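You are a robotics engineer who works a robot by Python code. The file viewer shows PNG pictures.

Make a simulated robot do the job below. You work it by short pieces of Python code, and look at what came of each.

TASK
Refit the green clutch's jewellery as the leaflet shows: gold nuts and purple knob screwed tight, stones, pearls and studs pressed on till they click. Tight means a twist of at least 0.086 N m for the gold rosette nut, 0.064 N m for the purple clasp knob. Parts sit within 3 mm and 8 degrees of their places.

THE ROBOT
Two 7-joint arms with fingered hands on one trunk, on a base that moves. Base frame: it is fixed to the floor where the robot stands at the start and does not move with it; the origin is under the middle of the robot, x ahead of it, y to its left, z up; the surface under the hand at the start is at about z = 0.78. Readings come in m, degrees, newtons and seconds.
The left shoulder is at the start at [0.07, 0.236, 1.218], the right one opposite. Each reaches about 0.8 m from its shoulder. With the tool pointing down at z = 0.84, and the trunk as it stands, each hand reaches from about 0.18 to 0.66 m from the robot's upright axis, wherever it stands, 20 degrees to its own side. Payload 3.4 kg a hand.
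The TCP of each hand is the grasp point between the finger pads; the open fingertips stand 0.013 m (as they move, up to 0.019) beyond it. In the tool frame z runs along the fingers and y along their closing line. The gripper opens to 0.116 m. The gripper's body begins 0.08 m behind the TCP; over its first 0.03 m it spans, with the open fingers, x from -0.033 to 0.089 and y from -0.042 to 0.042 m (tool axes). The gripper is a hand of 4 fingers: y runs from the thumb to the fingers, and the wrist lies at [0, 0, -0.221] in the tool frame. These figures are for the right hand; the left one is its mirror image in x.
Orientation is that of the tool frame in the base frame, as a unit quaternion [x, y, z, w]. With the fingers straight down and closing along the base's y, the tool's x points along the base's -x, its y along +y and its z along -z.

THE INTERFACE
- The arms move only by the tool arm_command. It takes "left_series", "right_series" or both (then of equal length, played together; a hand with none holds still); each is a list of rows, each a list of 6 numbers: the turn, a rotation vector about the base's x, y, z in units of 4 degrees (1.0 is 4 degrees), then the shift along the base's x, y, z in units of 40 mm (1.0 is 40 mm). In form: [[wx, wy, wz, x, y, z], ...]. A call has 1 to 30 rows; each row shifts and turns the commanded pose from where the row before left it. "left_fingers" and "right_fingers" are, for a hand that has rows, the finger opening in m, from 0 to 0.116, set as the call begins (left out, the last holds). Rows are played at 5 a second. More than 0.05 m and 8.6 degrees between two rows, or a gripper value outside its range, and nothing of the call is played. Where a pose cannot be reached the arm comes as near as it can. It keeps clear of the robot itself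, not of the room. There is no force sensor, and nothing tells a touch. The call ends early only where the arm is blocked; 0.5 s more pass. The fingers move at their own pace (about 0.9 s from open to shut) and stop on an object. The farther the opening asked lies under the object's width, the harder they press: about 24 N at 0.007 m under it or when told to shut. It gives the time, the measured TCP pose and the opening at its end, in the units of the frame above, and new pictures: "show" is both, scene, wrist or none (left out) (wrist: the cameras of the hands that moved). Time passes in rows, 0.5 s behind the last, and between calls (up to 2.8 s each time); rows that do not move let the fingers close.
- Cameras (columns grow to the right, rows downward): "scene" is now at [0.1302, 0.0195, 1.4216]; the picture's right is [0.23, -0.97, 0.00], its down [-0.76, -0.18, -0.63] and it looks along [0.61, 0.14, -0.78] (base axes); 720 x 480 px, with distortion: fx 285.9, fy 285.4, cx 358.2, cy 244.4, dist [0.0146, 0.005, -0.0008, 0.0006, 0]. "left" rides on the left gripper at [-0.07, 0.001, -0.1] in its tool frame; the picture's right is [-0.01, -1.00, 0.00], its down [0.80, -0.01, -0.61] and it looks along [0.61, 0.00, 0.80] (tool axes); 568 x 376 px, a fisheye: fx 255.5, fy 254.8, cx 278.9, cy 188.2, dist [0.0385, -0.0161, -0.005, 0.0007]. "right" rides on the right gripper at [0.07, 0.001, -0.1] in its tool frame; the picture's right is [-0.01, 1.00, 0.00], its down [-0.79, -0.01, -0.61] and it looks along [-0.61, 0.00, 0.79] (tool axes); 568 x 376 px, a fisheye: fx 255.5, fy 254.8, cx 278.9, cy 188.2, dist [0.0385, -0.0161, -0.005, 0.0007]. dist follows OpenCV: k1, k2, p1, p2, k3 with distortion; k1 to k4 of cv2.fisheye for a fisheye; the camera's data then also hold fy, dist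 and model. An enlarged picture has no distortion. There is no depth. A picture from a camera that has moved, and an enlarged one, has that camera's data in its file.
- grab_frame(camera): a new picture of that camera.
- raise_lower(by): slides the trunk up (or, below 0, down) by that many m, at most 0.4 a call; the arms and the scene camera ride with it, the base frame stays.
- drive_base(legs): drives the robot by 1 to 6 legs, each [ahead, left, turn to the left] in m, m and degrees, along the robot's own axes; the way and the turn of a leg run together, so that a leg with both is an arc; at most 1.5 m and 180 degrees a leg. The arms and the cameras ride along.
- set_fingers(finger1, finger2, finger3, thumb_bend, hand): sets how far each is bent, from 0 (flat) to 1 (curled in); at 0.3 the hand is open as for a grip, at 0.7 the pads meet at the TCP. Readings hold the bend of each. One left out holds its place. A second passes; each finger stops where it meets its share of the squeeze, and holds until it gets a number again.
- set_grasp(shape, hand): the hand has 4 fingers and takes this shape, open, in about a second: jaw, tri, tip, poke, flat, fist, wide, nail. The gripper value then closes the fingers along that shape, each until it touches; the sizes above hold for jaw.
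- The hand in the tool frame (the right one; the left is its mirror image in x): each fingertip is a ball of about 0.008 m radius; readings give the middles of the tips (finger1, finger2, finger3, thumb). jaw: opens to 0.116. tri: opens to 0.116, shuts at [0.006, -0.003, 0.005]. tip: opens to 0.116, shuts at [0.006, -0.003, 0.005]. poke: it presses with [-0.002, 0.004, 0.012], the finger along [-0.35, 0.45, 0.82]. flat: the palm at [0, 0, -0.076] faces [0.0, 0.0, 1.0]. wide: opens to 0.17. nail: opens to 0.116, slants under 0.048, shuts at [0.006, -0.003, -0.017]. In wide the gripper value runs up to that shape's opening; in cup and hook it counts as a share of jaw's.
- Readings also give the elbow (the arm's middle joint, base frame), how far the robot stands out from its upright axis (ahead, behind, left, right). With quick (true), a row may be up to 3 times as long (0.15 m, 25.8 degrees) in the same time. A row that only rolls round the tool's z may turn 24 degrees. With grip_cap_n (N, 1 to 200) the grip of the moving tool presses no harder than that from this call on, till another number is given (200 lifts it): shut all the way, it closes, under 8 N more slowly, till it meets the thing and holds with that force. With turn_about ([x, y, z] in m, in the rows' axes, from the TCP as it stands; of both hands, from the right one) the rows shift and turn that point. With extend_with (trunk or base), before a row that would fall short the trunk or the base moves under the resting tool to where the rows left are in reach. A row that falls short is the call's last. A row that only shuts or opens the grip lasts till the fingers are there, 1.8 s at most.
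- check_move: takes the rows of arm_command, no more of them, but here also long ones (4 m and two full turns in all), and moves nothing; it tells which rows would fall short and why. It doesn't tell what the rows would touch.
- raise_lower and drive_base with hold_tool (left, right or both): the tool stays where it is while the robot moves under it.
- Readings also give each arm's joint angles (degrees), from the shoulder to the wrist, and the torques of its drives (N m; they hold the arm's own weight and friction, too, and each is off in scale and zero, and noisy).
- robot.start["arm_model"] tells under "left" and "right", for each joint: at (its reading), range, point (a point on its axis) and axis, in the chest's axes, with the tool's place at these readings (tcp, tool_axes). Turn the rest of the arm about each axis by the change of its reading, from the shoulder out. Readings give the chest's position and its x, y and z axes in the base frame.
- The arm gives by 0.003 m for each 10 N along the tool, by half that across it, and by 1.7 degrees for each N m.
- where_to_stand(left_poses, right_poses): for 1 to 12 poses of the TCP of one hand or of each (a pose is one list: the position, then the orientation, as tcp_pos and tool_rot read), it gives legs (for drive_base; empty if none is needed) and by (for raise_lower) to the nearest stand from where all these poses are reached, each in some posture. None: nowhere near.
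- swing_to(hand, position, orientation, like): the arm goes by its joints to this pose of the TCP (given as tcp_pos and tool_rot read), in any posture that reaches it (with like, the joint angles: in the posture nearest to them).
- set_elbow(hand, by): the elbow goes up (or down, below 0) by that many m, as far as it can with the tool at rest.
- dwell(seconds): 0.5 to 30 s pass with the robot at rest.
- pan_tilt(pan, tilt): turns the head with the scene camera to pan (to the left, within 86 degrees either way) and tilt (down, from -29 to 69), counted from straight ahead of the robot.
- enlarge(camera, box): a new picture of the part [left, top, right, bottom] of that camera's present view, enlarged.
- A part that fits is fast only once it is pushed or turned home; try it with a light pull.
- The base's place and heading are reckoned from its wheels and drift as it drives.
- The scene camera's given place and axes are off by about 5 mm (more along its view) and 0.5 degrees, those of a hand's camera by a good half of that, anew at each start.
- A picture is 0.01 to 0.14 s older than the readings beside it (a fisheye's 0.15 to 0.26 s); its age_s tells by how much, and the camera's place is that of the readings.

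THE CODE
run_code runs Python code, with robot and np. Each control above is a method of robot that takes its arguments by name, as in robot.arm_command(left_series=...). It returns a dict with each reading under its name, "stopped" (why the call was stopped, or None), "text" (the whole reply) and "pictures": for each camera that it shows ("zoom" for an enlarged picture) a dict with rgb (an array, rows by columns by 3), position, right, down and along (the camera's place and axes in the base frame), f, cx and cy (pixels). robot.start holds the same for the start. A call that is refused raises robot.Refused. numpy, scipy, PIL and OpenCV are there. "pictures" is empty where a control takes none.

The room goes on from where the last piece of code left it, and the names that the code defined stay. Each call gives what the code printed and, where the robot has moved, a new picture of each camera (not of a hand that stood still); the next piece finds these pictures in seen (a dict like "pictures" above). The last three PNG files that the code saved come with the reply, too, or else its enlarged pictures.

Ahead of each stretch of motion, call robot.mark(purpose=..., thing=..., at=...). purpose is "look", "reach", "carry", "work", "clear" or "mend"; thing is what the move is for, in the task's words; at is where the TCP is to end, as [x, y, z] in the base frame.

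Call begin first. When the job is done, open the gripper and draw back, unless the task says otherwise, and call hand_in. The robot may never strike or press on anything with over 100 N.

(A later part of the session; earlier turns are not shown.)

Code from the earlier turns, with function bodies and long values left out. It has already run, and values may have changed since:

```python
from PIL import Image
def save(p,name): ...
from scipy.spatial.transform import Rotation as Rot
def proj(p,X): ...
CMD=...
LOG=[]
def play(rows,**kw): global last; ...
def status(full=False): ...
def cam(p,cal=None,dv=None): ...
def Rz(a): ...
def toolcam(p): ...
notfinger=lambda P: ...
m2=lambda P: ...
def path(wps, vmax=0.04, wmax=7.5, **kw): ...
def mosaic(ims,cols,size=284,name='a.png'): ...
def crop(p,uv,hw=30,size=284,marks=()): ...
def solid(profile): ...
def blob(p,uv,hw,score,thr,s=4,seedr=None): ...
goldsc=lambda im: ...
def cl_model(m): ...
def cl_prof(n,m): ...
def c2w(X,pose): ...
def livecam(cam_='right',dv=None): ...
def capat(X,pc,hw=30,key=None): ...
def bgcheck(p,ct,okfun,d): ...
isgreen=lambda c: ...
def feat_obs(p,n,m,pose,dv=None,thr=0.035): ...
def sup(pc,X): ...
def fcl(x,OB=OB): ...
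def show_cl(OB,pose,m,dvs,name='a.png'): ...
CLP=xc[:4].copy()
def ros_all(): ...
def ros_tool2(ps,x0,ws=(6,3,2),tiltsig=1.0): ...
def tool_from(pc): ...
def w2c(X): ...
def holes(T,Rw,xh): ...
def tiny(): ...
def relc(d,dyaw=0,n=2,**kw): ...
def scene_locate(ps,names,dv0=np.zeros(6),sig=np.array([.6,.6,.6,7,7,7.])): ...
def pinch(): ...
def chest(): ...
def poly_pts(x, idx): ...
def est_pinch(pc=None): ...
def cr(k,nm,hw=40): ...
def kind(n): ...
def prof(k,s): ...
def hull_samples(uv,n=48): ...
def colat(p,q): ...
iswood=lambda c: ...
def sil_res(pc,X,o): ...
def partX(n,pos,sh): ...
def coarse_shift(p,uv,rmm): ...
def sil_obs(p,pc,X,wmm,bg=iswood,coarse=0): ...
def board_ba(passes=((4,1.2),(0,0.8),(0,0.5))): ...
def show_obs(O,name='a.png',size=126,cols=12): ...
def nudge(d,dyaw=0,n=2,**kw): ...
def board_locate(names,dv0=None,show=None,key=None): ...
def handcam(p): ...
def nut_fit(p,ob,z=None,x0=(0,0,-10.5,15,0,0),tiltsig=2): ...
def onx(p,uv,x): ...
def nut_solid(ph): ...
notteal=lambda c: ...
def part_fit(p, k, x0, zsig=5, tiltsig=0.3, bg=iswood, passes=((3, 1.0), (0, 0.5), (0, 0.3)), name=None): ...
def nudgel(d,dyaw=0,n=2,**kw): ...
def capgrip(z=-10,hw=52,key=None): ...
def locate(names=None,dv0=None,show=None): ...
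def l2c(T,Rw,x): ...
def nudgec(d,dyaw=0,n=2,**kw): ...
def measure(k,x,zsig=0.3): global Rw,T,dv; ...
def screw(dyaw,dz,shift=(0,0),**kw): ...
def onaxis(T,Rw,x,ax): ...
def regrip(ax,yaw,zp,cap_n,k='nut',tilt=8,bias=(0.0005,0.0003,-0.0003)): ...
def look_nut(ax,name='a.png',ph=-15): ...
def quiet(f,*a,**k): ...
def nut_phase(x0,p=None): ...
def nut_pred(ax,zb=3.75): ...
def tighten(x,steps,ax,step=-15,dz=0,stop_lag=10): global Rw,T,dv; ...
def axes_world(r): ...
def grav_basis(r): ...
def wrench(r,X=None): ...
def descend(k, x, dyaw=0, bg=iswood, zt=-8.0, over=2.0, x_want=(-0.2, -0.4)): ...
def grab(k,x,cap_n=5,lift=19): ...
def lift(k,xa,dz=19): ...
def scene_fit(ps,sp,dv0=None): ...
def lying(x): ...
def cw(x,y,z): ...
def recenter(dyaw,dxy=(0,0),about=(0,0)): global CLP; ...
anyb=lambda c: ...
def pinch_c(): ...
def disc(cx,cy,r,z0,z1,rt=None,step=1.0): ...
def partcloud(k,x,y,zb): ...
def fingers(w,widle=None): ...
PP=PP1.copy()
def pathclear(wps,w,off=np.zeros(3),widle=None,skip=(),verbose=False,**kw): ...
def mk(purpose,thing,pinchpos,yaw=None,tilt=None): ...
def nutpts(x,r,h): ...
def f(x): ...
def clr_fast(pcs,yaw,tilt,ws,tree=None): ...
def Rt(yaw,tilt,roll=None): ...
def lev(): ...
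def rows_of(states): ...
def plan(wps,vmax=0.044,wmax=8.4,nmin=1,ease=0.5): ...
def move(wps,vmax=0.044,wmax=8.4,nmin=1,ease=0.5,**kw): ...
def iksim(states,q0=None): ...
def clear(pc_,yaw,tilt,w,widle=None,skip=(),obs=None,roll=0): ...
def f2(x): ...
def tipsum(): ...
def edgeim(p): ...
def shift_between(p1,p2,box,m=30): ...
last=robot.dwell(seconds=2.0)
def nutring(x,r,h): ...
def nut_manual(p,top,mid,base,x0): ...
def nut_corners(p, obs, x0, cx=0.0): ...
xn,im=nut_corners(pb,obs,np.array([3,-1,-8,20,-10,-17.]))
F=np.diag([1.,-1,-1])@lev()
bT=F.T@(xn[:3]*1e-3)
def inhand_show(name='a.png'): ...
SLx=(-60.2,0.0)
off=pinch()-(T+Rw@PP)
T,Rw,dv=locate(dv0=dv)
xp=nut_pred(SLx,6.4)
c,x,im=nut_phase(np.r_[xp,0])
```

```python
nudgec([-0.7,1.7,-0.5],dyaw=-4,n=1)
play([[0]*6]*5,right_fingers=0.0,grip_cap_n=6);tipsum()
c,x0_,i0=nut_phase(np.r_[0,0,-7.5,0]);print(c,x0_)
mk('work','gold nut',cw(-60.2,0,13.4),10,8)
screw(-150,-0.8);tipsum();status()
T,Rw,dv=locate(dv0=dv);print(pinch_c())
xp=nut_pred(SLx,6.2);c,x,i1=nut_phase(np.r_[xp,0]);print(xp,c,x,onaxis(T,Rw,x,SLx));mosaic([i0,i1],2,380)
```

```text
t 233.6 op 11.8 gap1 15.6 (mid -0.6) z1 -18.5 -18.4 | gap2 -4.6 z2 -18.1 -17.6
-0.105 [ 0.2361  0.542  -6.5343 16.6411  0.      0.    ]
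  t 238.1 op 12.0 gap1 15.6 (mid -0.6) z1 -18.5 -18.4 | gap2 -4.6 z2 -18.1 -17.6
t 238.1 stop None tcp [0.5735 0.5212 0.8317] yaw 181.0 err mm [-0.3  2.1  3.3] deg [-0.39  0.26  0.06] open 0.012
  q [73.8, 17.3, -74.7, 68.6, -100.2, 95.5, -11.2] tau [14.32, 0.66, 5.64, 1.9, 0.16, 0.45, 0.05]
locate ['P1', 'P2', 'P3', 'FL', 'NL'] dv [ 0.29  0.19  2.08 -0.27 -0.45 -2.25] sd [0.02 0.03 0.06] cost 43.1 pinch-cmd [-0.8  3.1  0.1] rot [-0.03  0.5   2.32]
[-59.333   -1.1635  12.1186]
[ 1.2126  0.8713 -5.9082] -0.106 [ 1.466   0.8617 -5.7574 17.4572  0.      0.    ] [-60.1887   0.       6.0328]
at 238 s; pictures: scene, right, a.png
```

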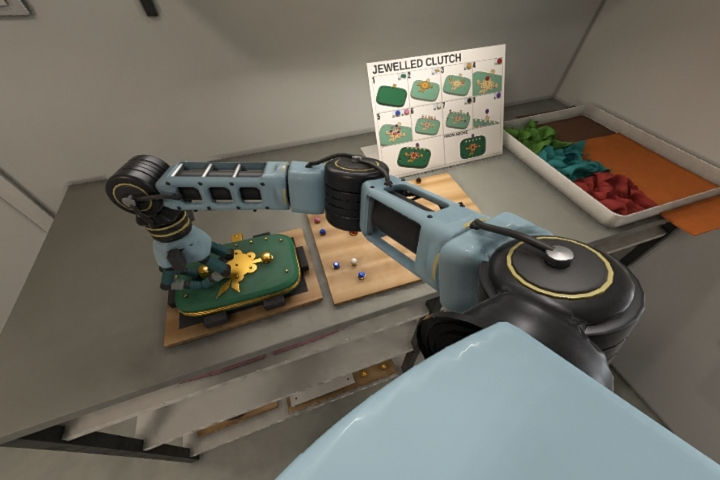

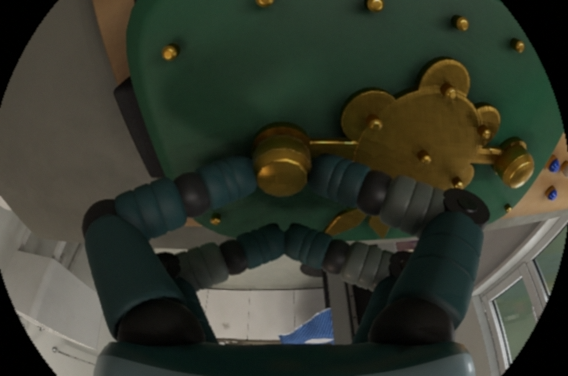

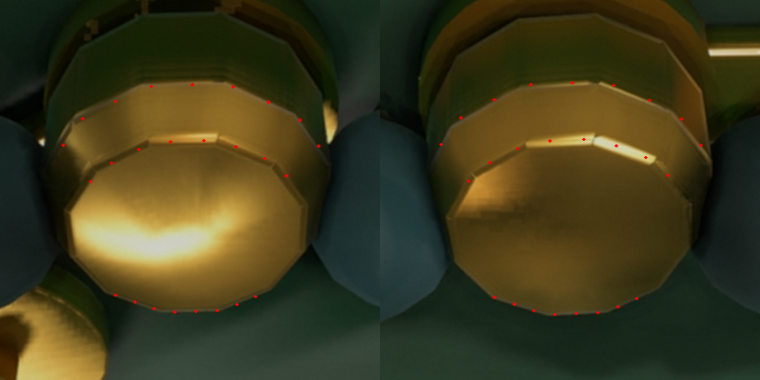

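```python
def nutlook(zb,ax=SLx):
    global T,Rw,dv
    T,Rw,dv=quiet(locate,dv0=dv);xp=nut_pred(ax,zb);c,x,im=nut_phase(np.r_[xp,0])
    print('  yaw %.0f pinch'%CMD['yaw'],pinch_c().round(1),'nut',x[:4].round(1),'base',onaxis(T,Rw,x,ax).round(2),'cost',c,'tau7',last['right_joint torques'][-1]);return x,im
P0c=pinch().copy()
screw(-171,0.0,shift=(-0.5,0.6));tipsum();status();x,i0=nutlook(5.7)
def windback(yaw,zup=4.5,dz=0,shift=(0,0),w=0.030,tilt=None):
    p=pinch();tl=CMD['tilt'] if tilt is None else tilt;y0=CMD['yaw'];sh=Rz(CLP[3])@np.r_[shift,dz]*1e-3
    play([[0]*6]*1,right_fingers=w)
    move([(p+[0,0,zup*1e-3],y0+25,CMD['tilt']),(p+sh+[0,0,zup*1e-3],yaw-25,tl),(p+sh,yaw,tl)],ease=0.2)
mk('reach','gold nut',cw(-60.2,0,13.2),335,8)
windback(338,dz=-1.0);status();x,i1=nutlook(5.7);mosaic([i0,i1],2,380)
```

```text
t 243.2 op 11.1 gap1 16.1 (mid -0.8) z1 -18.5 -16.7 | gap2 -4.6 z2 -18.1 -17.6
t 243.2 stop None tcp [0.6167 0.5241 0.8307] yaw 10.0 err mm [0.3 0.4 2.3] deg [ 0.34 -0.15  0.15] open 0.0111
  q [66.1, 16.5, -64.4, 74.6, -125.3, 97.2, 159.6] tau [14.43, -0.74, 5.47, 3.09, 0.12, -0.22, 0.02]
  yaw 10 pinch [-61.1   0.3  12.4] nut [ 0.9  1.  -6.2 19. ] base [-60.04   0.02   5.67] cost -0.108 tau7 0.02
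t 254.3 stop None tcp [0.6149 0.5134 0.8305] yaw 338.0 err mm [-0.3  1.3  3.1] deg [-0.28 -0.47 -0.09] open 0.0296
  q [82.1, 18.3, -88.6, 72.2, -105.0, 89.2, -163.2] tau [15.37, -0.79, 5.55, 1.29, 0.11, 0.01, -0.09]
  yaw 338 pinch [-62.1   0.1  12.6] nut [-0.8  2.  -6.3 22.2] base [-60.01  -0.1    6.4 ] cost -0.11 tau7 -0.09
at 254 s; pictures: scene, right, a.png
```

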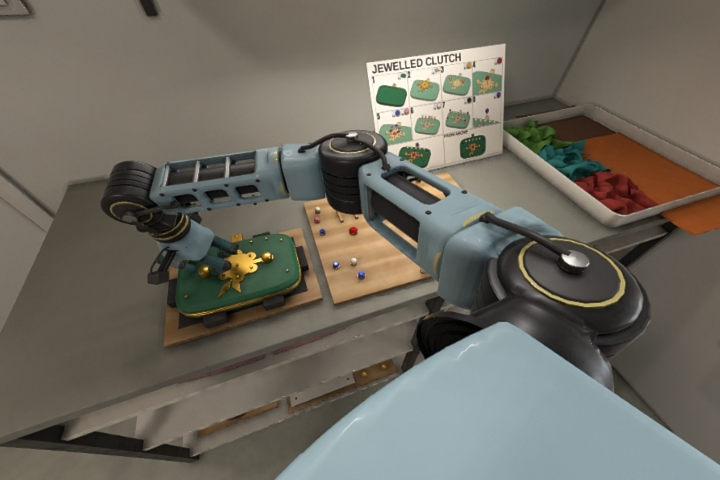

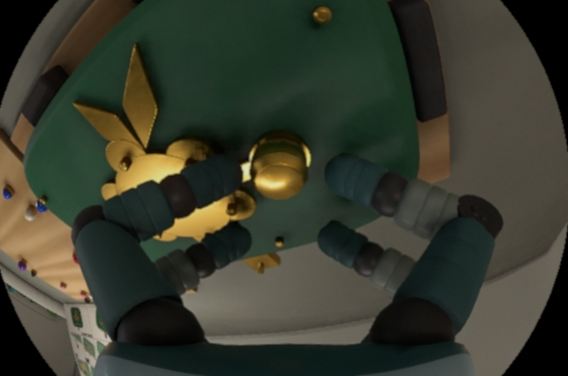

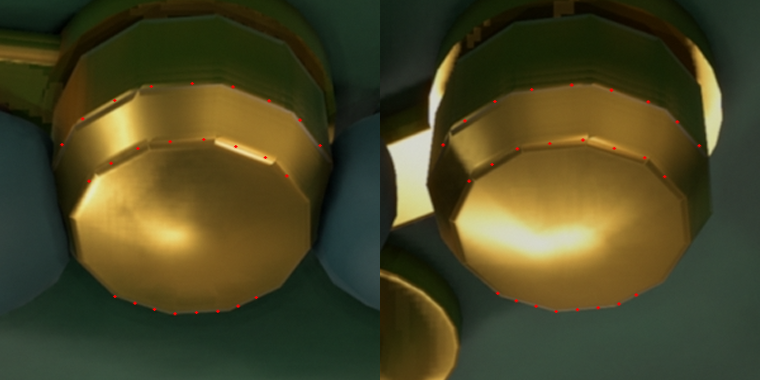

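```python
mk('work','gold nut',cw(-60.2,0,13),10,8)
nudgec([1.6,0,0.3],dyaw=3,n=1,right_fingers=0.0,grip_cap_n=6);play([[0]*6]*2);tipsum()
screw(-331,0.0,shift=(-0.3,0));tipsum();status();x,i0=nutlook(5.0)
mk('reach','gold nut',cw(-60.2,0,12.8),338,8)
windback(340,dz=-0.6,shift=(0.5,0));status();x,i1=nutlook(5.0);mosaic([i0,i1],2,380)
```

```text
t 256.0 op 12.4 gap1 17.3 (mid -0.2) z1 -17.8 -18.5 | gap2 -4.4 z2 -18.7 -19.4
  t 266.1 op 12.0 gap1 17.3 (mid -0.2) z1 -17.8 -18.5 | gap2 -4.4 z2 -18.7 -19.4
t 266.1 stop None tcp [0.6165 0.5231 0.83  ] yaw 10.0 err mm [0.  0.7 2.3] deg [-0.22 -0.08 -0.13] open 0.012
  q [66.3, 16.7, -64.6, 74.9, -124.8, 97.5, 160.0] tau [14.68, -0.8, 5.69, 2.78, 0.01, 0.48, -0.07]
  yaw 10 pinch [-60.3  -0.4  11.6] nut [ 0.   0.2 -6.2 21.7] base [-60.15   0.01   4.96] cost -0.108 tau7 -0.07
t 277.1 stop None tcp [0.6159 0.5103 0.8305] yaw 340.0 err mm [ 0.3 -0.7  3.4] deg [-0.05 -0.25  0.27] open 0.0303
  q [82.0, 19.2, -88.2, 73.2, -105.0, 89.0, -165.3] tau [15.31, -0.26, 5.71, 0.5, -0.08, 0.09, -0.02]
  yaw 340 pinch [-60.1  -0.2  12.7] nut [ 0.   0.  -7.2 19.4] base [-60.    -0.08   5.32] cost -0.11 tau7 -0.02
at 277 s; pictures: scene, a.png
```

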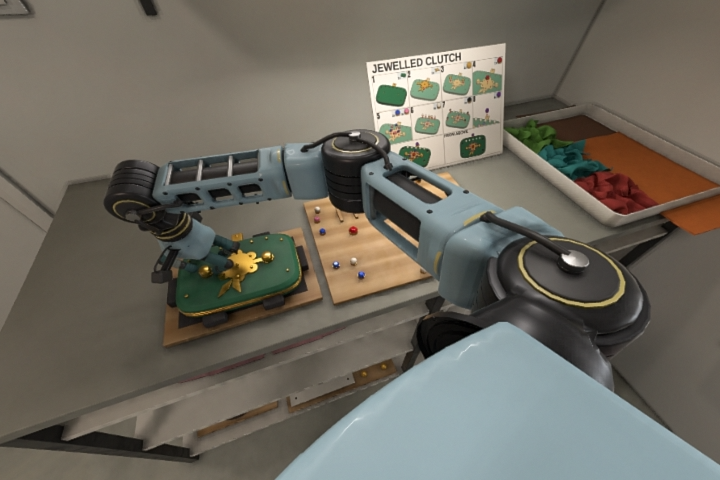

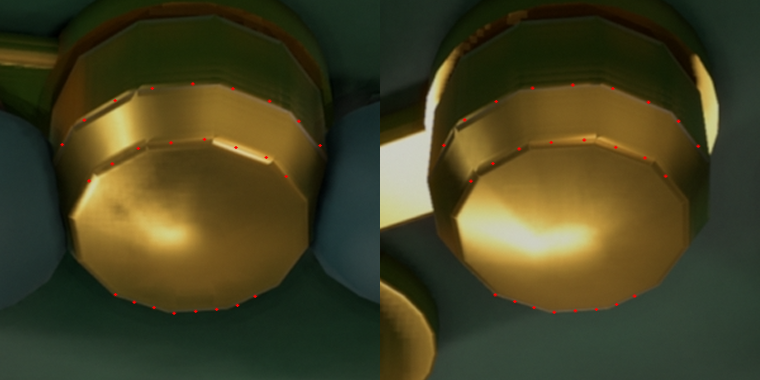

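```python
mk('work','gold nut',cw(-60.2,0,12.5),10,8)
play([[0]*6]*4,right_fingers=0.0,grip_cap_n=6);tipsum()
screw(-330,0.5);tipsum();status();x,i0=nutlook(4.25)
mk('reach','gold nut',cw(-60.2,0,12.2),338,8)
windback(340,dz=-0.8);status();x,i1=nutlook(4.25);mosaic([i0,i1],2,380)
```

```text
t 279.4 op 11.9 gap1 16.4 (mid -0.6) z1 -17.3 -18.3 | gap2 -4.0 z2 -18.8 -18.9
  t 289.2 op 11.1 gap1 15.5 (mid -0.2) z1 -18.0 -19.0 | gap2 -4.6 z2 -19.0 -18.2
t 289.2 stop None tcp [0.6168 0.5229 0.832 ] yaw 10.0 err mm [0.3 1.  4.4] deg [-0.11  0.05 -0.23] open 0.0111
  q [66.0, 16.2, -63.7, 74.2, -125.4, 98.0, 159.5] tau [12.32, -1.9, 3.91, 2.05, 0.29, 0.03, 0.03]
  yaw 10 pinch [-60.2  -1.9  14.1] nut [-1.3  0.4 -9.3 16.6] base [-60.06   0.02   4.12] cost -0.11 tau7 0.03
t 300.5 stop None tcp [0.6156 0.512  0.8319] yaw 340.0 err mm [0.  1.  5.1] deg [-0.27 -0.34 -0.11] open 0.0297
  q [81.6, 19.1, -88.1, 73.3, -105.5, 89.1, -164.8] tau [15.48, 0.42, 5.94, 0.41, -0.01, -0.12, -0.11]
  yaw 340 pinch [-59.9  -2.5  12.8] nut [-2.2 -0.9 -7.9 16.8] base [-59.93  -0.1    4.92] cost -0.109 tau7 -0.11
at 301 s; pictures: scene, a.png
```

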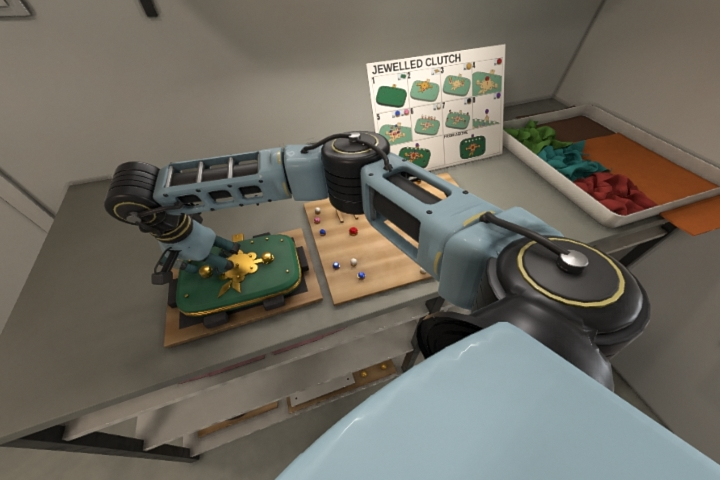

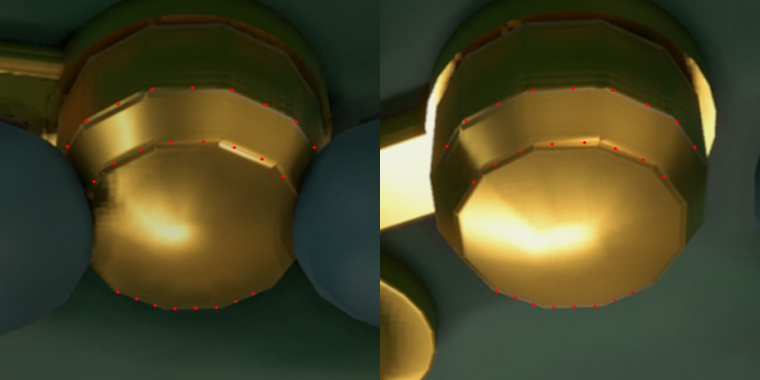

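```python
mk('work','gold nut',cw(-60.2,0,11.8),180,8)
nudgec([-0.4,2.2,-1.0],n=1);play([[0]*6]*4,right_fingers=0.0,grip_cap_n=8);tipsum()
x,i0=nutlook(4.1)
screw(-100,-0.3);tipsum();status();x,i1=nutlook(3.9);mosaic([i0,i1],2,380)
```

```text
t 303.1 op 12.3 gap1 17.5 (mid -0.2) z1 -18.4 -17.9 | gap2 -3.6 z2 -18.8 -18.5
  yaw 340 pinch [-60.2  -0.1  11.8] nut [-0.1  0.5 -6.8 16.2] base [-59.72  -0.19   4.98] cost -0.109 tau7 -0.01
  t 306.5 op 11.9 gap1 18.1 (mid -0.6) z1 -18.4 -19.2 | gap2 -4.9 z2 -18.8 -18.4
t 306.5 stop None tcp [0.5864 0.5022 0.8285] yaw 240.0 err mm [-0.9  1.8  3. ] deg [-0.45  0.08  0.03] open 0.0119
  q [76.6, 15.8, -79.3, 66.2, -101.9, 98.9, -70.2] tau [16.3, -0.41, 5.52, 0.54, 0.02, 0.01, -0.07]
  yaw 240 pinch [-60.2   0.5  10. ] nut [-0.2  0.5 -6.1 17.7] base [-60.27  -0.11   4.05] cost -0.114 tau7 -0.07
at 307 s; pictures: scene, right, a.png
```

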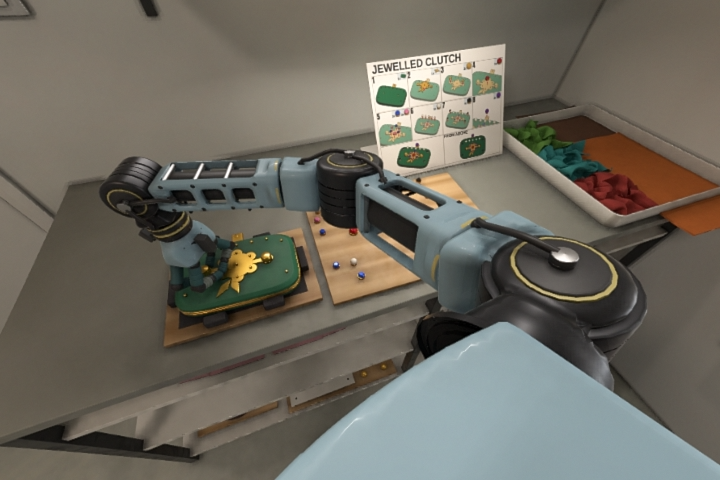

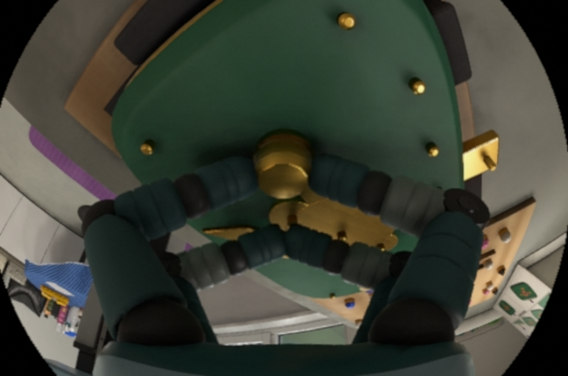

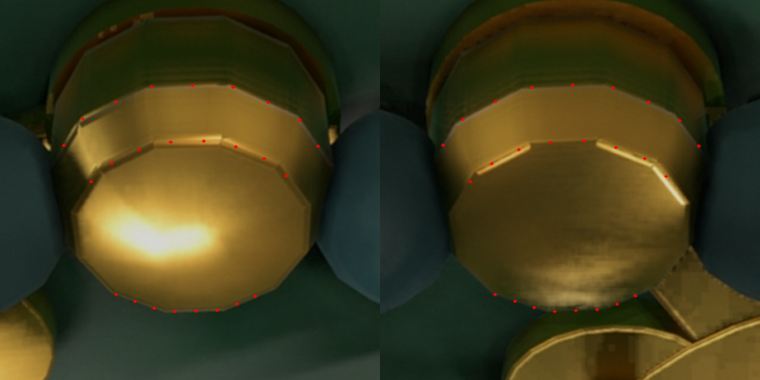

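```python
def tight2(x,steps,step=-20,dz=0,stop_lag=8,ax=SLx):
    ims=[]
    for i in range(steps):
        screw(step,dz if i==0 else 0);x1,im=nutlook(3.8,ax);lag=(x1[3]-x[3]+6)%30-6;x1[3]=x[3]+lag;x=x1;ims.append(im)
        print('   lag %.1f'%lag,'op',last['right_opening'],'Mz %.3f'%wrench(last)[3],'give %.2f'%Rot.from_matrix(Rw@CMD['R'].T).as_rotvec(degrees=True)[2])
        if lag>stop_lag:break
    mosaic(ims,min(5,len(ims)),250);return x
x=tight2(x,5,step=-22,dz=2.0)
```

```text
yaw 218 pinch [-60.1   0.3  11.2] nut [ 0.2  0.3 -7.3 19.5] base [-60.26  -0.05   3.62] cost -0.11 tau7 0.08
   lag 1.7 op 0.0119 Mz -0.158 give 2.96
  yaw 196 pinch [-59.6   0.5  11.9] nut [-0.1  0.7 -8.2 19.7] base [-60.23  -0.01   3.51] cost -0.107 tau7 -0.03
   lag 0.2 op 0.0119 Mz -0.011 give 3.09
  yaw 174 pinch [-59.3   0.7  14.2] nut [ -1.    1.  -10.4  -3.8] base [-60.47   0.03   4.18] cost -0.104 tau7 -0.01
   lag 6.5 op 0.0117 Mz -0.053 give 3.34
  yaw 152 pinch [-58.8   1.2  15. ] nut [ -1.9   0.6 -10.8  14.1] base [-60.12  -0.04   4.37] cost -0.105 tau7 -0.03
   lag 17.9 op 0.011 Mz -0.039 give 3.07
at 311 s; pictures: scene, right, a.png
```

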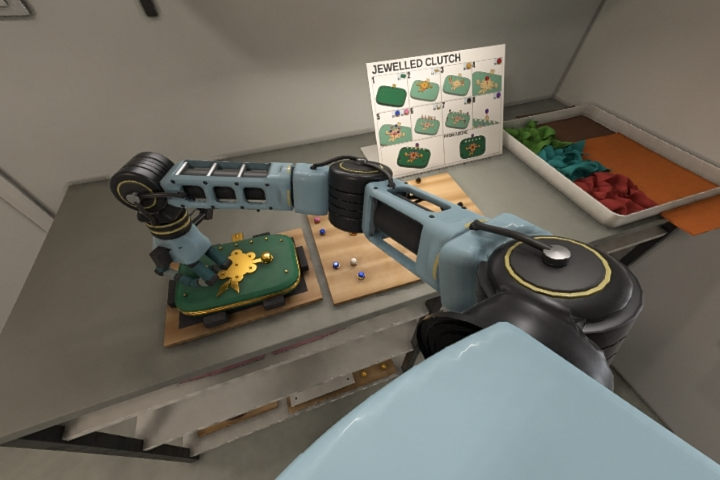

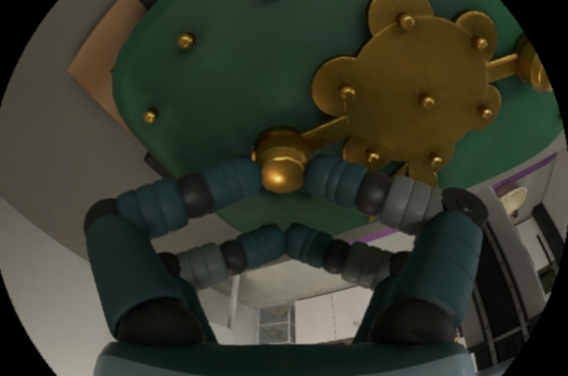

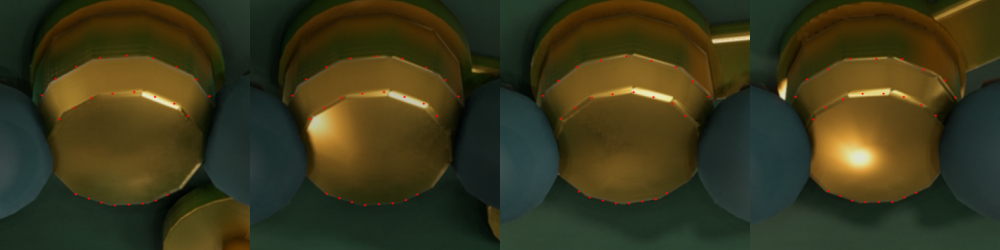

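```python
d=np.array([-60.2,0,10.3])-pinch_c();print(d)
play([[0]*6]*1,right_fingers=0.027)
nudgec([d[0],d[1],d[2]+0.8],dyaw=-2,n=2);status()
x,im=nutlook(3.8);Image.fromarray(im).save('a.png')
```

```text
[-1.4434 -1.1992 -4.661 ]
t 313.2 stop None tcp [0.5772 0.5316 0.8291] yaw 150.0 err mm [-1.   0.9  5.4] deg [-0.07  0.21  0.04] open 0.0268
  q [71.7, 17.9, -72.1, 70.0, -102.9, 92.2, 19.4] tau [14.61, 0.46, 5.92, 2.65, 0.08, 0.09, -0.05]
  yaw 150 pinch [-59.8  -1.   10.1] nut [ 0.6  0.6 -5.8 17.3] base [-59.98  -0.13   4.42] cost -0.104 tau7 -0.05
at 313 s; pictures: scene, right, a.png
```

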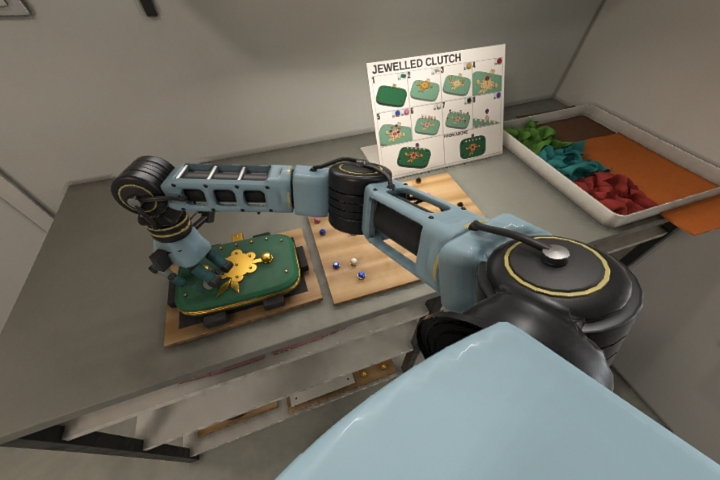

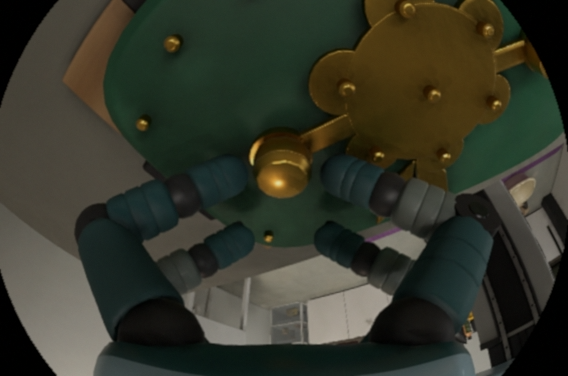

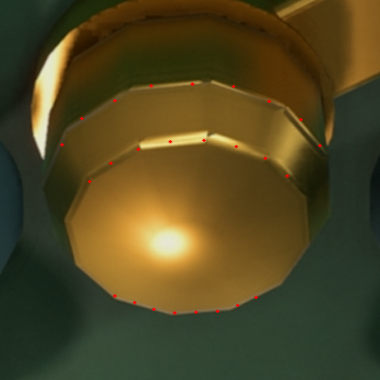

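```python
mk('work','gold nut',cw(-60.2,0,10.3),75,8)
play([[0]*6]*4,right_fingers=0.0,grip_cap_n=200);tipsum()
x,im=nutlook(3.8)
x=tight2(x,6,step=-15,dz=0,stop_lag=9)
```

```text
t 315.1 op 11.8 gap1 13.4 (mid -1.4) z1 -18.1 -18.5 | gap2 -5.7 z2 -20.4 -20.0
  yaw 150 pinch [-59.8  -1.7   9.5] nut [ 0.6  0.9 -5.3 22.8] base [-59.91  -0.17   5.01] cost -0.104 tau7 -0.09
  yaw 135 pinch [-62.4  -3.4   9.2] nut [ 4.1  0.8 -4.4  5.3] base [-60.14  -0.07   4.61] cost -0.109 tau7 0.01
   lag 12.5 op 0.0107 Mz -0.097 give 2.62
at 316 s; pictures: scene, right, a.png
```

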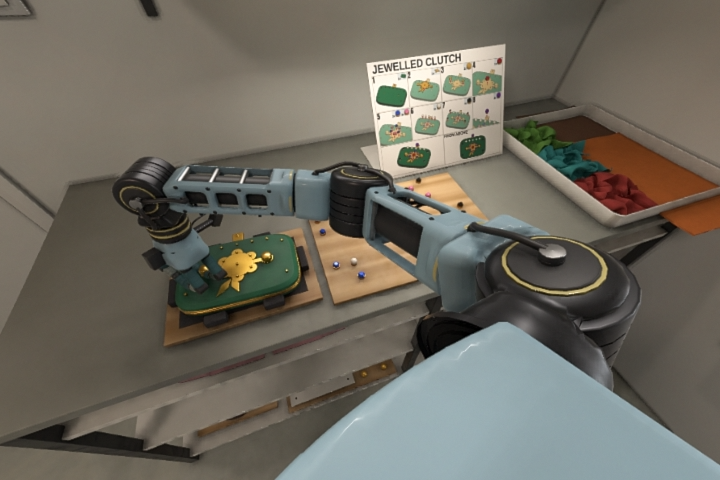

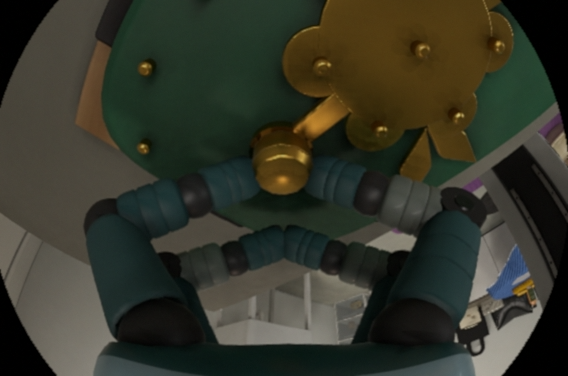

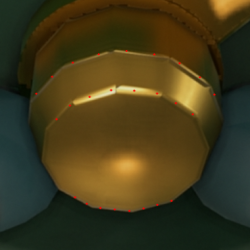

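```python
for i,(c_,r) in enumerate(LOG):
    if 140<r['time']<170 or r['time']>300:
        t=np.array(r['right_fingertips'])*1000
        print(r['time'],'yaw %.0f'%c_['yaw'],'tau5-7',r['right_joint torques'][4:],'wr',wrench(r).round(2),'tipx %.1f %.1f y %.1f %.1f'%(t[0,0],t[3,0],t[0,1],t[3,1]),'err',((np.array(r['right_tcp_pos'])-c_['pos'])*1000).round(1),Rot.from_matrix(Rot.from_quat(r['right_tool_rot']).as_matrix()@c_['R'].T).as_rotvec(degrees=True).round(2))
save(capgrip(hw=70),'a.png')
```

```text
142.1 yaw 314 tau5-7 [-0.04, 0.02, -0.09] wr [-0.   -0.06 -0.13  0.02] tipx 18.5 19.6 y 23.7 -23.5 err [1.4 1.7 1.9] [-0.27 -0.35  0.33]
143.8 yaw 314 tau5-7 [-0.09, 0.02, -0.06] wr [ 0.2   0.08  0.   -0.  ] tipx 18.8 18.8 y 16.8 -15.7 err [1.5 1.5 1.8] [-0.26 -0.35  0.23]
144.7 yaw 299 tau5-7 [0.03, 0.25, -0.05] wr [-0.42 -0.85 -0.47 -0.04] tipx 18.8 19.0 y 15.9 -15.1 err [0.3 0.7 1.7] [-0.43 -0.13  0.15]
146.0 yaw 274 tau5-7 [-0.08, 0.05, 0.07] wr [ 0.57 -0.07  0.2  -0.13] tipx 18.8 19.0 y 15.9 -15.1 err [-1.   0.7  2.6] [-0.2   0.03  0.06]
147.7 yaw 229 tau5-7 [-0.09, -0.46, -0.04] wr [ 1.17  2.04 -5.88 -0.04] tipx 18.8 18.9 y 14.4 -16.0 err [0.7 1.2 4.5] [ 0.01 -0.06 -0.08]
149.0 yaw 209 tau5-7 [-0.11, 0.1, 0.04] wr [ 0.74 -0.72 -3.34 -0.09] tipx 18.8 18.9 y 14.4 -16.0 err [0.4 0.5 3.9] [-0.1   0.15  0.02]
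150.3 yaw 189 tau5-7 [0.09, 0.32, 0.02] wr [-0.35 -1.7  -3.97 -0.06] tipx 19.2 18.9 y 15.0 -16.0 err [0.1 1.4 4.3] [ 0.05  0.06 -0.03]
151.5 yaw 169 tau5-7 [-0.1, -0.14, -0.01] wr [ 1.03  0.23 -3.9  -0.07] tipx 19.2 18.9 y 15.0 -16.0 err [0.7 1.4 4.6] [ 0.04  0.18 -0.16]
152.6 yaw 149 tau5-7 [-0.28, -0.08, 0.0] wr [ 1.62 -0.37 -3.27 -0.08] tipx 19.2 18.7 y 15.0 -14.5 err [0.9 0.7 3.7] [-0.1   0.36 -0.04]
153.6 yaw 129 tau5-7 [-0.2, -0.26, -0.04] wr [ 1.35  0.66 -5.21 -0.05] tipx 19.2 18.7 y 15.0 -14.5 err [0.8 2.  3.7] [-0.26 -0.01  0.09]
154.7 yaw 109 tau5-7 [0.03, 0.08, 0.04] wr [-0.27 -0.56 -4.83 -0.09] tipx 19.2 18.7 y 15.0 -14.5 err [0.1 0.8 3.8] [-0.22  0.18  0.1 ]
155.8 yaw 88 tau5-7 [-0.03, 0.19, 0.03] wr [-0.23 -1.16 -5.27 -0.09] tipx 18.7 18.7 y 15.1 -14.5 err [-0.5  1.2  4.4] [-0.05 -0.03  0.05]
157.1 yaw 67 tau5-7 [0.17, 0.11, -0.09] wr [-0.88 -0.72 -3.69  0.04] tipx 18.7 18.7 y 15.1 -14.5 err [0.5 0.6 3.4] [ 0.32 -0.17 -0.07]
158.4 yaw 67 tau5-7 [0.06, -0.08, -0.06] wr [-0.28 -0.2   0.6   0.  ] tipx 19.4 18.6 y 22.9 -22.4 err [1.3 0.5 2.8] [ 0.32 -0.18  0.03]
160.6 yaw 126 tau5-7 [0.1, -0.06, -0.06] wr [ 0.22 -0.45 -0.45 -0.  ] tipx 19.4 18.6 y 22.9 -22.4 err [1.3 1.2 1.7] [0.15 0.31 0.06]
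162.9 yaw 126 tau5-7 [0.26, 0.0, -0.05] wr [-0.2  -0.94  2.47 -0.  ] tipx 19.2 18.2 y 15.0 -15.1 err [0.7 0.7 2.1] [ 0.23  0.27 -0.05]
163.9 yaw 111 tau5-7 [-0.01, 0.07, 0.01] wr [-0.04 -0.73 -4.7  -0.07] tipx 18.5 19.0 y 14.4 -14.1 err [0.1 2.1 4.5] [0.07 0.27 0.01]
164.7 yaw 96 tau5-7 [-0.09, 0.12, 0.02] wr [ 0.26 -1.08 -4.53 -0.09] tipx 18.5 19.0 y 14.4 -14.1 err [-0.3  1.8  4.9] [0.12 0.09 0.4 ]
165.7 yaw 81 tau5-7 [-0.15, 0.08, 0.01] wr [ 0.86 -0.82 -5.53 -0.09] tipx 18.5 19.0 y 14.4 -12.7 err [0.2 2.3 5.6] [ 0.14 -0.08  0.14]
166.8 yaw 66 tau5-7 [-0.1, 0.07, 0.1] wr [ 0.74 -0.04 -8.4  -0.18] tipx 18.5 19.0 y 14.4 -12.7 err [0.6 1.7 5.5] [ 0.4  -0.23  0.41]
167.9 yaw 51 tau5-7 [0.32, 0.6, 0.2] wr [-2.23 -2.17 -6.95 -0.26] tipx 18.5 19.1 y 14.4 -14.2 err [2.6 1.7 6.7] [ 0.31 -0.43  0.25]
168.7 yaw 39 tau5-7 [1.04, 1.06, 0.11] wr [-6.1  -3.69 -6.62 -0.16] tipx 19.4 19.1 y 13.2 -14.2 err [3.3 3.4 7.3] [ 0.11 -0.19  0.17]
169.8 yaw 39 tau5-7 [-0.13, -0.22, -0.03] wr [ 0.2   0.08 -0.2  -0.03] tipx 19.0 18.8 y 23.8 -24.7 err [1.8 2.1 3.4] [ 0.18 -0.28 -0.05]
300.5 yaw 340 tau5-7 [-0.01, -0.12, -0.11] wr [0.01 0.41 0.27 0.05] tipx 19.0 18.0 y 22.9 -22.6 err [0.  1.  5.1] [-0.27 -0.34 -0.11]
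301.2 yaw 340 tau5-7 [-0.11, -0.13, -0.1] wr [ 0.32  0.54 -0.95  0.05] tipx 19.0 18.3 y 22.9 -23.1 err [0.6 0.9 3.6] [-0.24 -0.23 -0.22]
303.1 yaw 340 tau5-7 [-0.12, -0.04, -0.01] wr [ 0.18  0.25 -0.41 -0.05] tipx 18.3 17.9 y 16.5 -17.0 err [0.3 1.1 3.5] [-0.24 -0.23 -0.22]
306.5 yaw 240 tau5-7 [0.02, 0.01, -0.07] wr [0.44 0.17 0.97 0.  ] tipx 18.3 17.9 y 16.5 -17.6 err [-0.9  1.8  3. ] [-0.45  0.08  0.03]
307.7 yaw 218 tau5-7 [0.2, 0.1, 0.08] wr [-0.6  -0.12  2.58 -0.16] tipx 18.7 17.9 y 16.8 -15.8 err [-0.5  1.5  4.4] [-0.23  0.16 -0.22]
308.7 yaw 196 tau5-7 [-0.08, 0.27, -0.03] wr [ 0.69 -1.46 -0.16 -0.01] tipx 19.9 17.9 y 14.7 -15.8 err [-1.3  0.7  4.8] [-0.34  0.52 -0.08]
309.8 yaw 174 tau5-7 [-0.08, 0.03, -0.01] wr [ 0.85 -0.51 -2.04 -0.05] tipx 19.9 17.4 y 14.7 -16.7 err [0.3 1.4 5. ] [-0.05  0.04  0.26]
310.9 yaw 152 tau5-7 [0.11, -0.1, -0.03] wr [-0.19  0.26 -3.98 -0.04] tipx 19.9 17.8 y 14.7 -16.2 err [0.6 1.6 5.6] [0.06 0.14 0.15]
312.2 yaw 152 tau5-7 [0.12, 0.03, -0.08] wr [-0.14 -0.39  1.    0.02] tipx 19.5 17.7 y 20.1 -20.7 err [0.4 0.5 3.9] [0.16 0.11 0.03]
313.2 yaw 150 tau5-7 [0.08, 0.09, -0.05] wr [-0.   -0.79  0.76 -0.  ] tipx 18.6 17.7 y 20.9 -20.7 err [-1.   0.9  5.4] [-0.07  0.21  0.04]
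315.1 yaw 150 tau5-7 [-0.06, -0.15, -0.09] wr [1.07 0.21 2.52 0.01] tipx 19.0 18.8 y 13.3 -16.1 err [-0.8  1.5  3.4] [-0.04  0.32  0.05]
316.2 yaw 135 tau5-7 [-0.82, 0.29, 0.01] wr [ 4.17 -2.74  1.49 -0.1 ] tipx 18.7 18.8 y 13.4 -16.1 err [-1.6  3.   3.7] [0.27 0.19 0.45]
at 316 s; pictures: a.png
```

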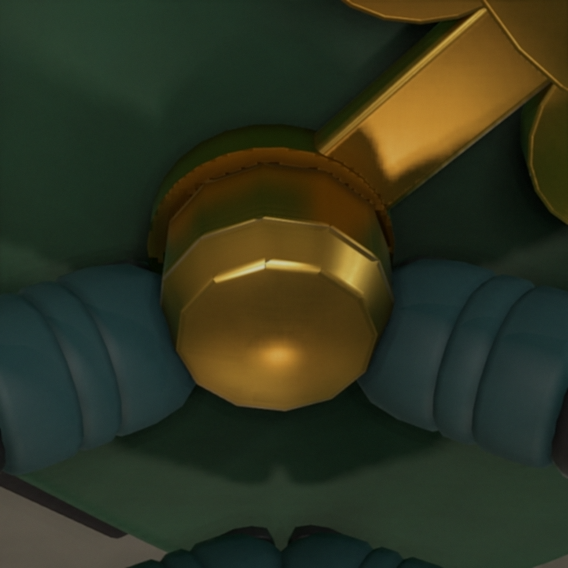

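```python
r=robot.grab_frame(camera='right');print(list(r.keys()));print(r['text'][:600]);tiny()
```

```text
['stopped', 'text', 'taken', 'pictures']
taken
at 316 s; pictures: t.png
```

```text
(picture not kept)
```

```python
play([[0]*6]*1,right_fingers=0.027);x,im=nutlook(3.8)
d=np.array([-60.2,0,11.0])-pinch_c();dy=(x[3]-13+15)%30-15;print(d,dy)
nudgec([d[0],d[1],d[2]+1.0],dyaw=dy,n=2);status()
x,im=nutlook(3.8);Image.fromarray(im).save('a.png')
```

```text
yaw 135 pinch [-60.6  -1.3   9.4] nut [ 1.5  0.5 -4.9  4.8] base [-60.14  -0.07   4.17] cost -0.109 tau7 -0.05
[0.4341 1.2698 1.6494] -8.190950448574544
t 318.3 stop None tcp [0.5851 0.5401 0.831 ] yaw 126.8 err mm [-0.1  3.3  4.7] deg [0.12 0.28 0.07] open 0.0278
  q [69.9, 18.0, -69.0, 71.1, -106.7, 91.2, 42.3] tau [15.47, -1.11, 5.47, 2.2, 0.05, -0.15, 0.01]
  yaw 127 pinch [-60.8  -0.4  11.2] nut [ 1.  -0.  -6.7 12.2] base [-60.2    0.     4.16] cost -0.108 tau7 0.01
at 318 s; pictures: scene, right, a.png
```

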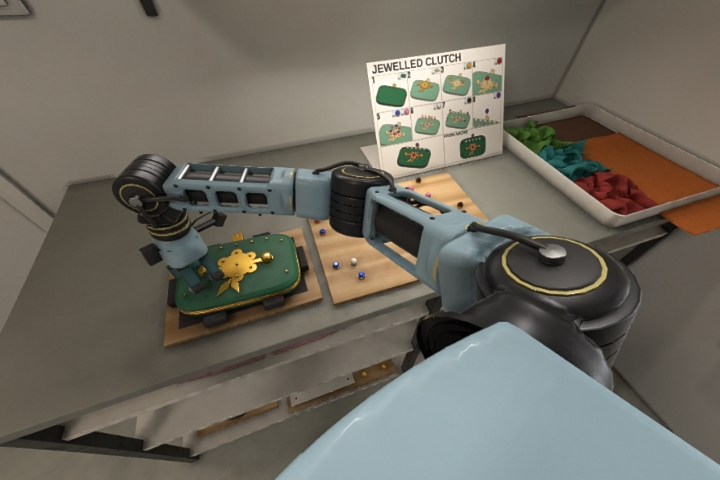

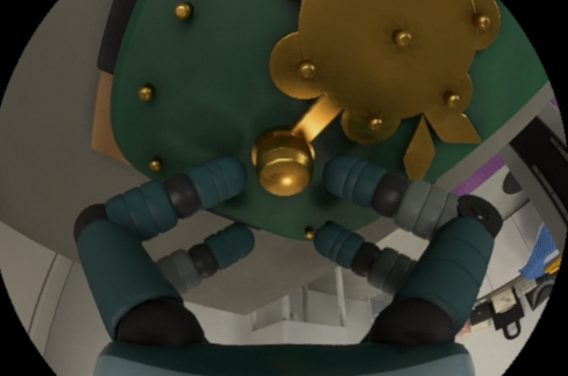

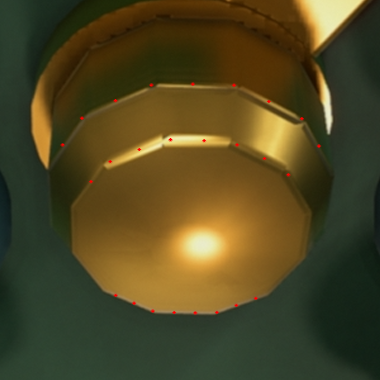

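```python
nudgel([1.4,0,-0.4],n=1);play([[0]*6]*4,right_fingers=0.0,grip_cap_n=200);tipsum()
x,im=nutlook(3.8)
x=tight2(x,2,step=-10,dz=0,stop_lag=8);print(wrench(last))
```

```text
t 321.0 op 10.5 gap1 15.6 (mid 0.4) z1 -18.7 -18.9 | gap2 -6.9 z2 -20.2 -20.3
  yaw 127 pinch [-60.    0.7  10.4] nut [-0.7 -0.1 -6.3 13.3] base [-60.36   0.22   4.34] cost -0.109 tau7 -0.11
  yaw 117 pinch [-60.    0.5  14.1] nut [-0.  -0.4 -9.6 17. ] base [-60.16  -0.08   4.01] cost -0.111 tau7 -0.02
   lag 3.7 op 0.0098 Mz -0.027 give 3.02
  yaw 107 pinch [-59.8   0.1  14.3] nut [-0.1 -0.1 -9.9 17.4] base [-60.2   -0.01   3.96] cost -0.112 tau7 0.04
   lag 0.4 op 0.0097 Mz -0.106 give 3.12
[ 0.5302 -1.2756 -5.8014 -0.1061]
at 323 s; pictures: scene, right, a.png
```

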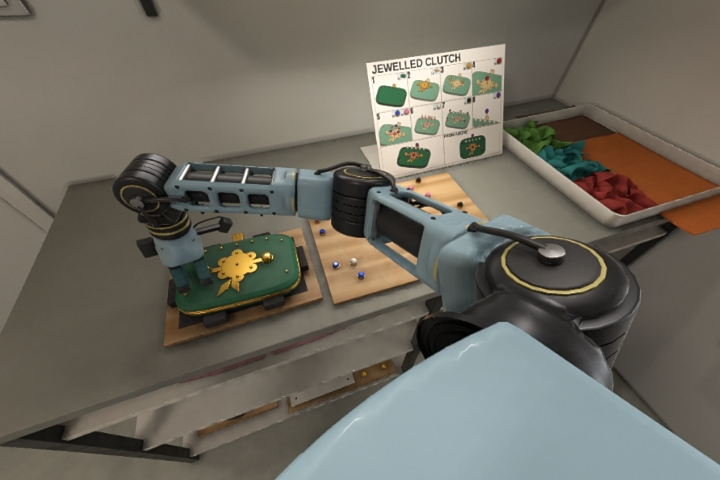

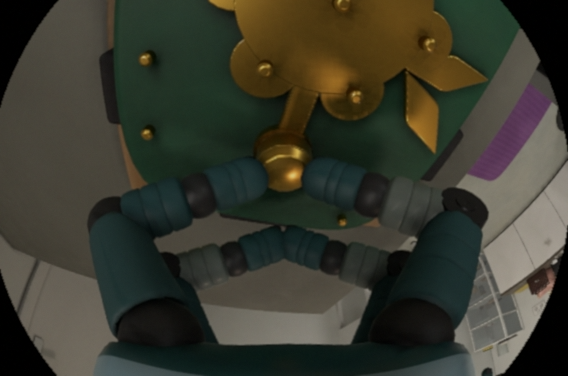

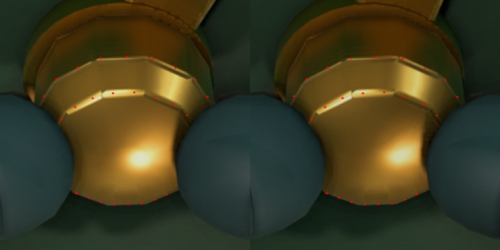

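```python
x=tight2(x,5,step=-12,dz=-1.0,stop_lag=7);print(wrench(last));tipsum()
```

```text
yaw 95 pinch [-59.8   0.3  14.5] nut [ -0.8  -0.4 -10.5  17.8] base [-60.18  -0.15   4.43] cost -0.109 tau7 0.03
   lag 0.4 op 0.0096 Mz -0.090 give 3.54
  yaw 83 pinch [-59.6   0.1  14.6] nut [ -1.   -0.4 -10.6  18.6] base [-60.22  -0.15   4.57] cost -0.108 tau7 0.12
   lag 0.8 op 0.0096 Mz -0.212 give 3.06
  yaw 71 pinch [-59.3  -0.   14.7] nut [ -1.2  -0.4 -10.7  19.6] base [-60.25  -0.17   4.52] cost -0.105 tau7 0.13
   lag 1.0 op 0.0096 Mz -0.203 give 3.54
  yaw 59 pinch [-59.2  -0.3  14.2] nut [ -0.6  -0.2 -10.1  22.7] base [-60.17   0.05   3.77] cost -0.105 tau7 0.22
   lag 3.1 op 0.0097 Mz -0.287 give 3.64
  yaw 47 pinch [-59.   -0.8  14.7] nut [ -1.   -0.2 -10.6   5.1] base [-60.12   0.08   3.68] cost -0.108 tau7 0.03
   lag 12.4 op 0.0096 Mz -0.116 give 3.28
[ 2.2826  0.7401 -8.0274 -0.1157]
  t 327.4 op 9.6 gap1 12.3 (mid -0.1) z1 -19.7 -19.0 | gap2 -6.3 z2 -18.8 -20.3
at 327 s; pictures: scene, right, a.png
```

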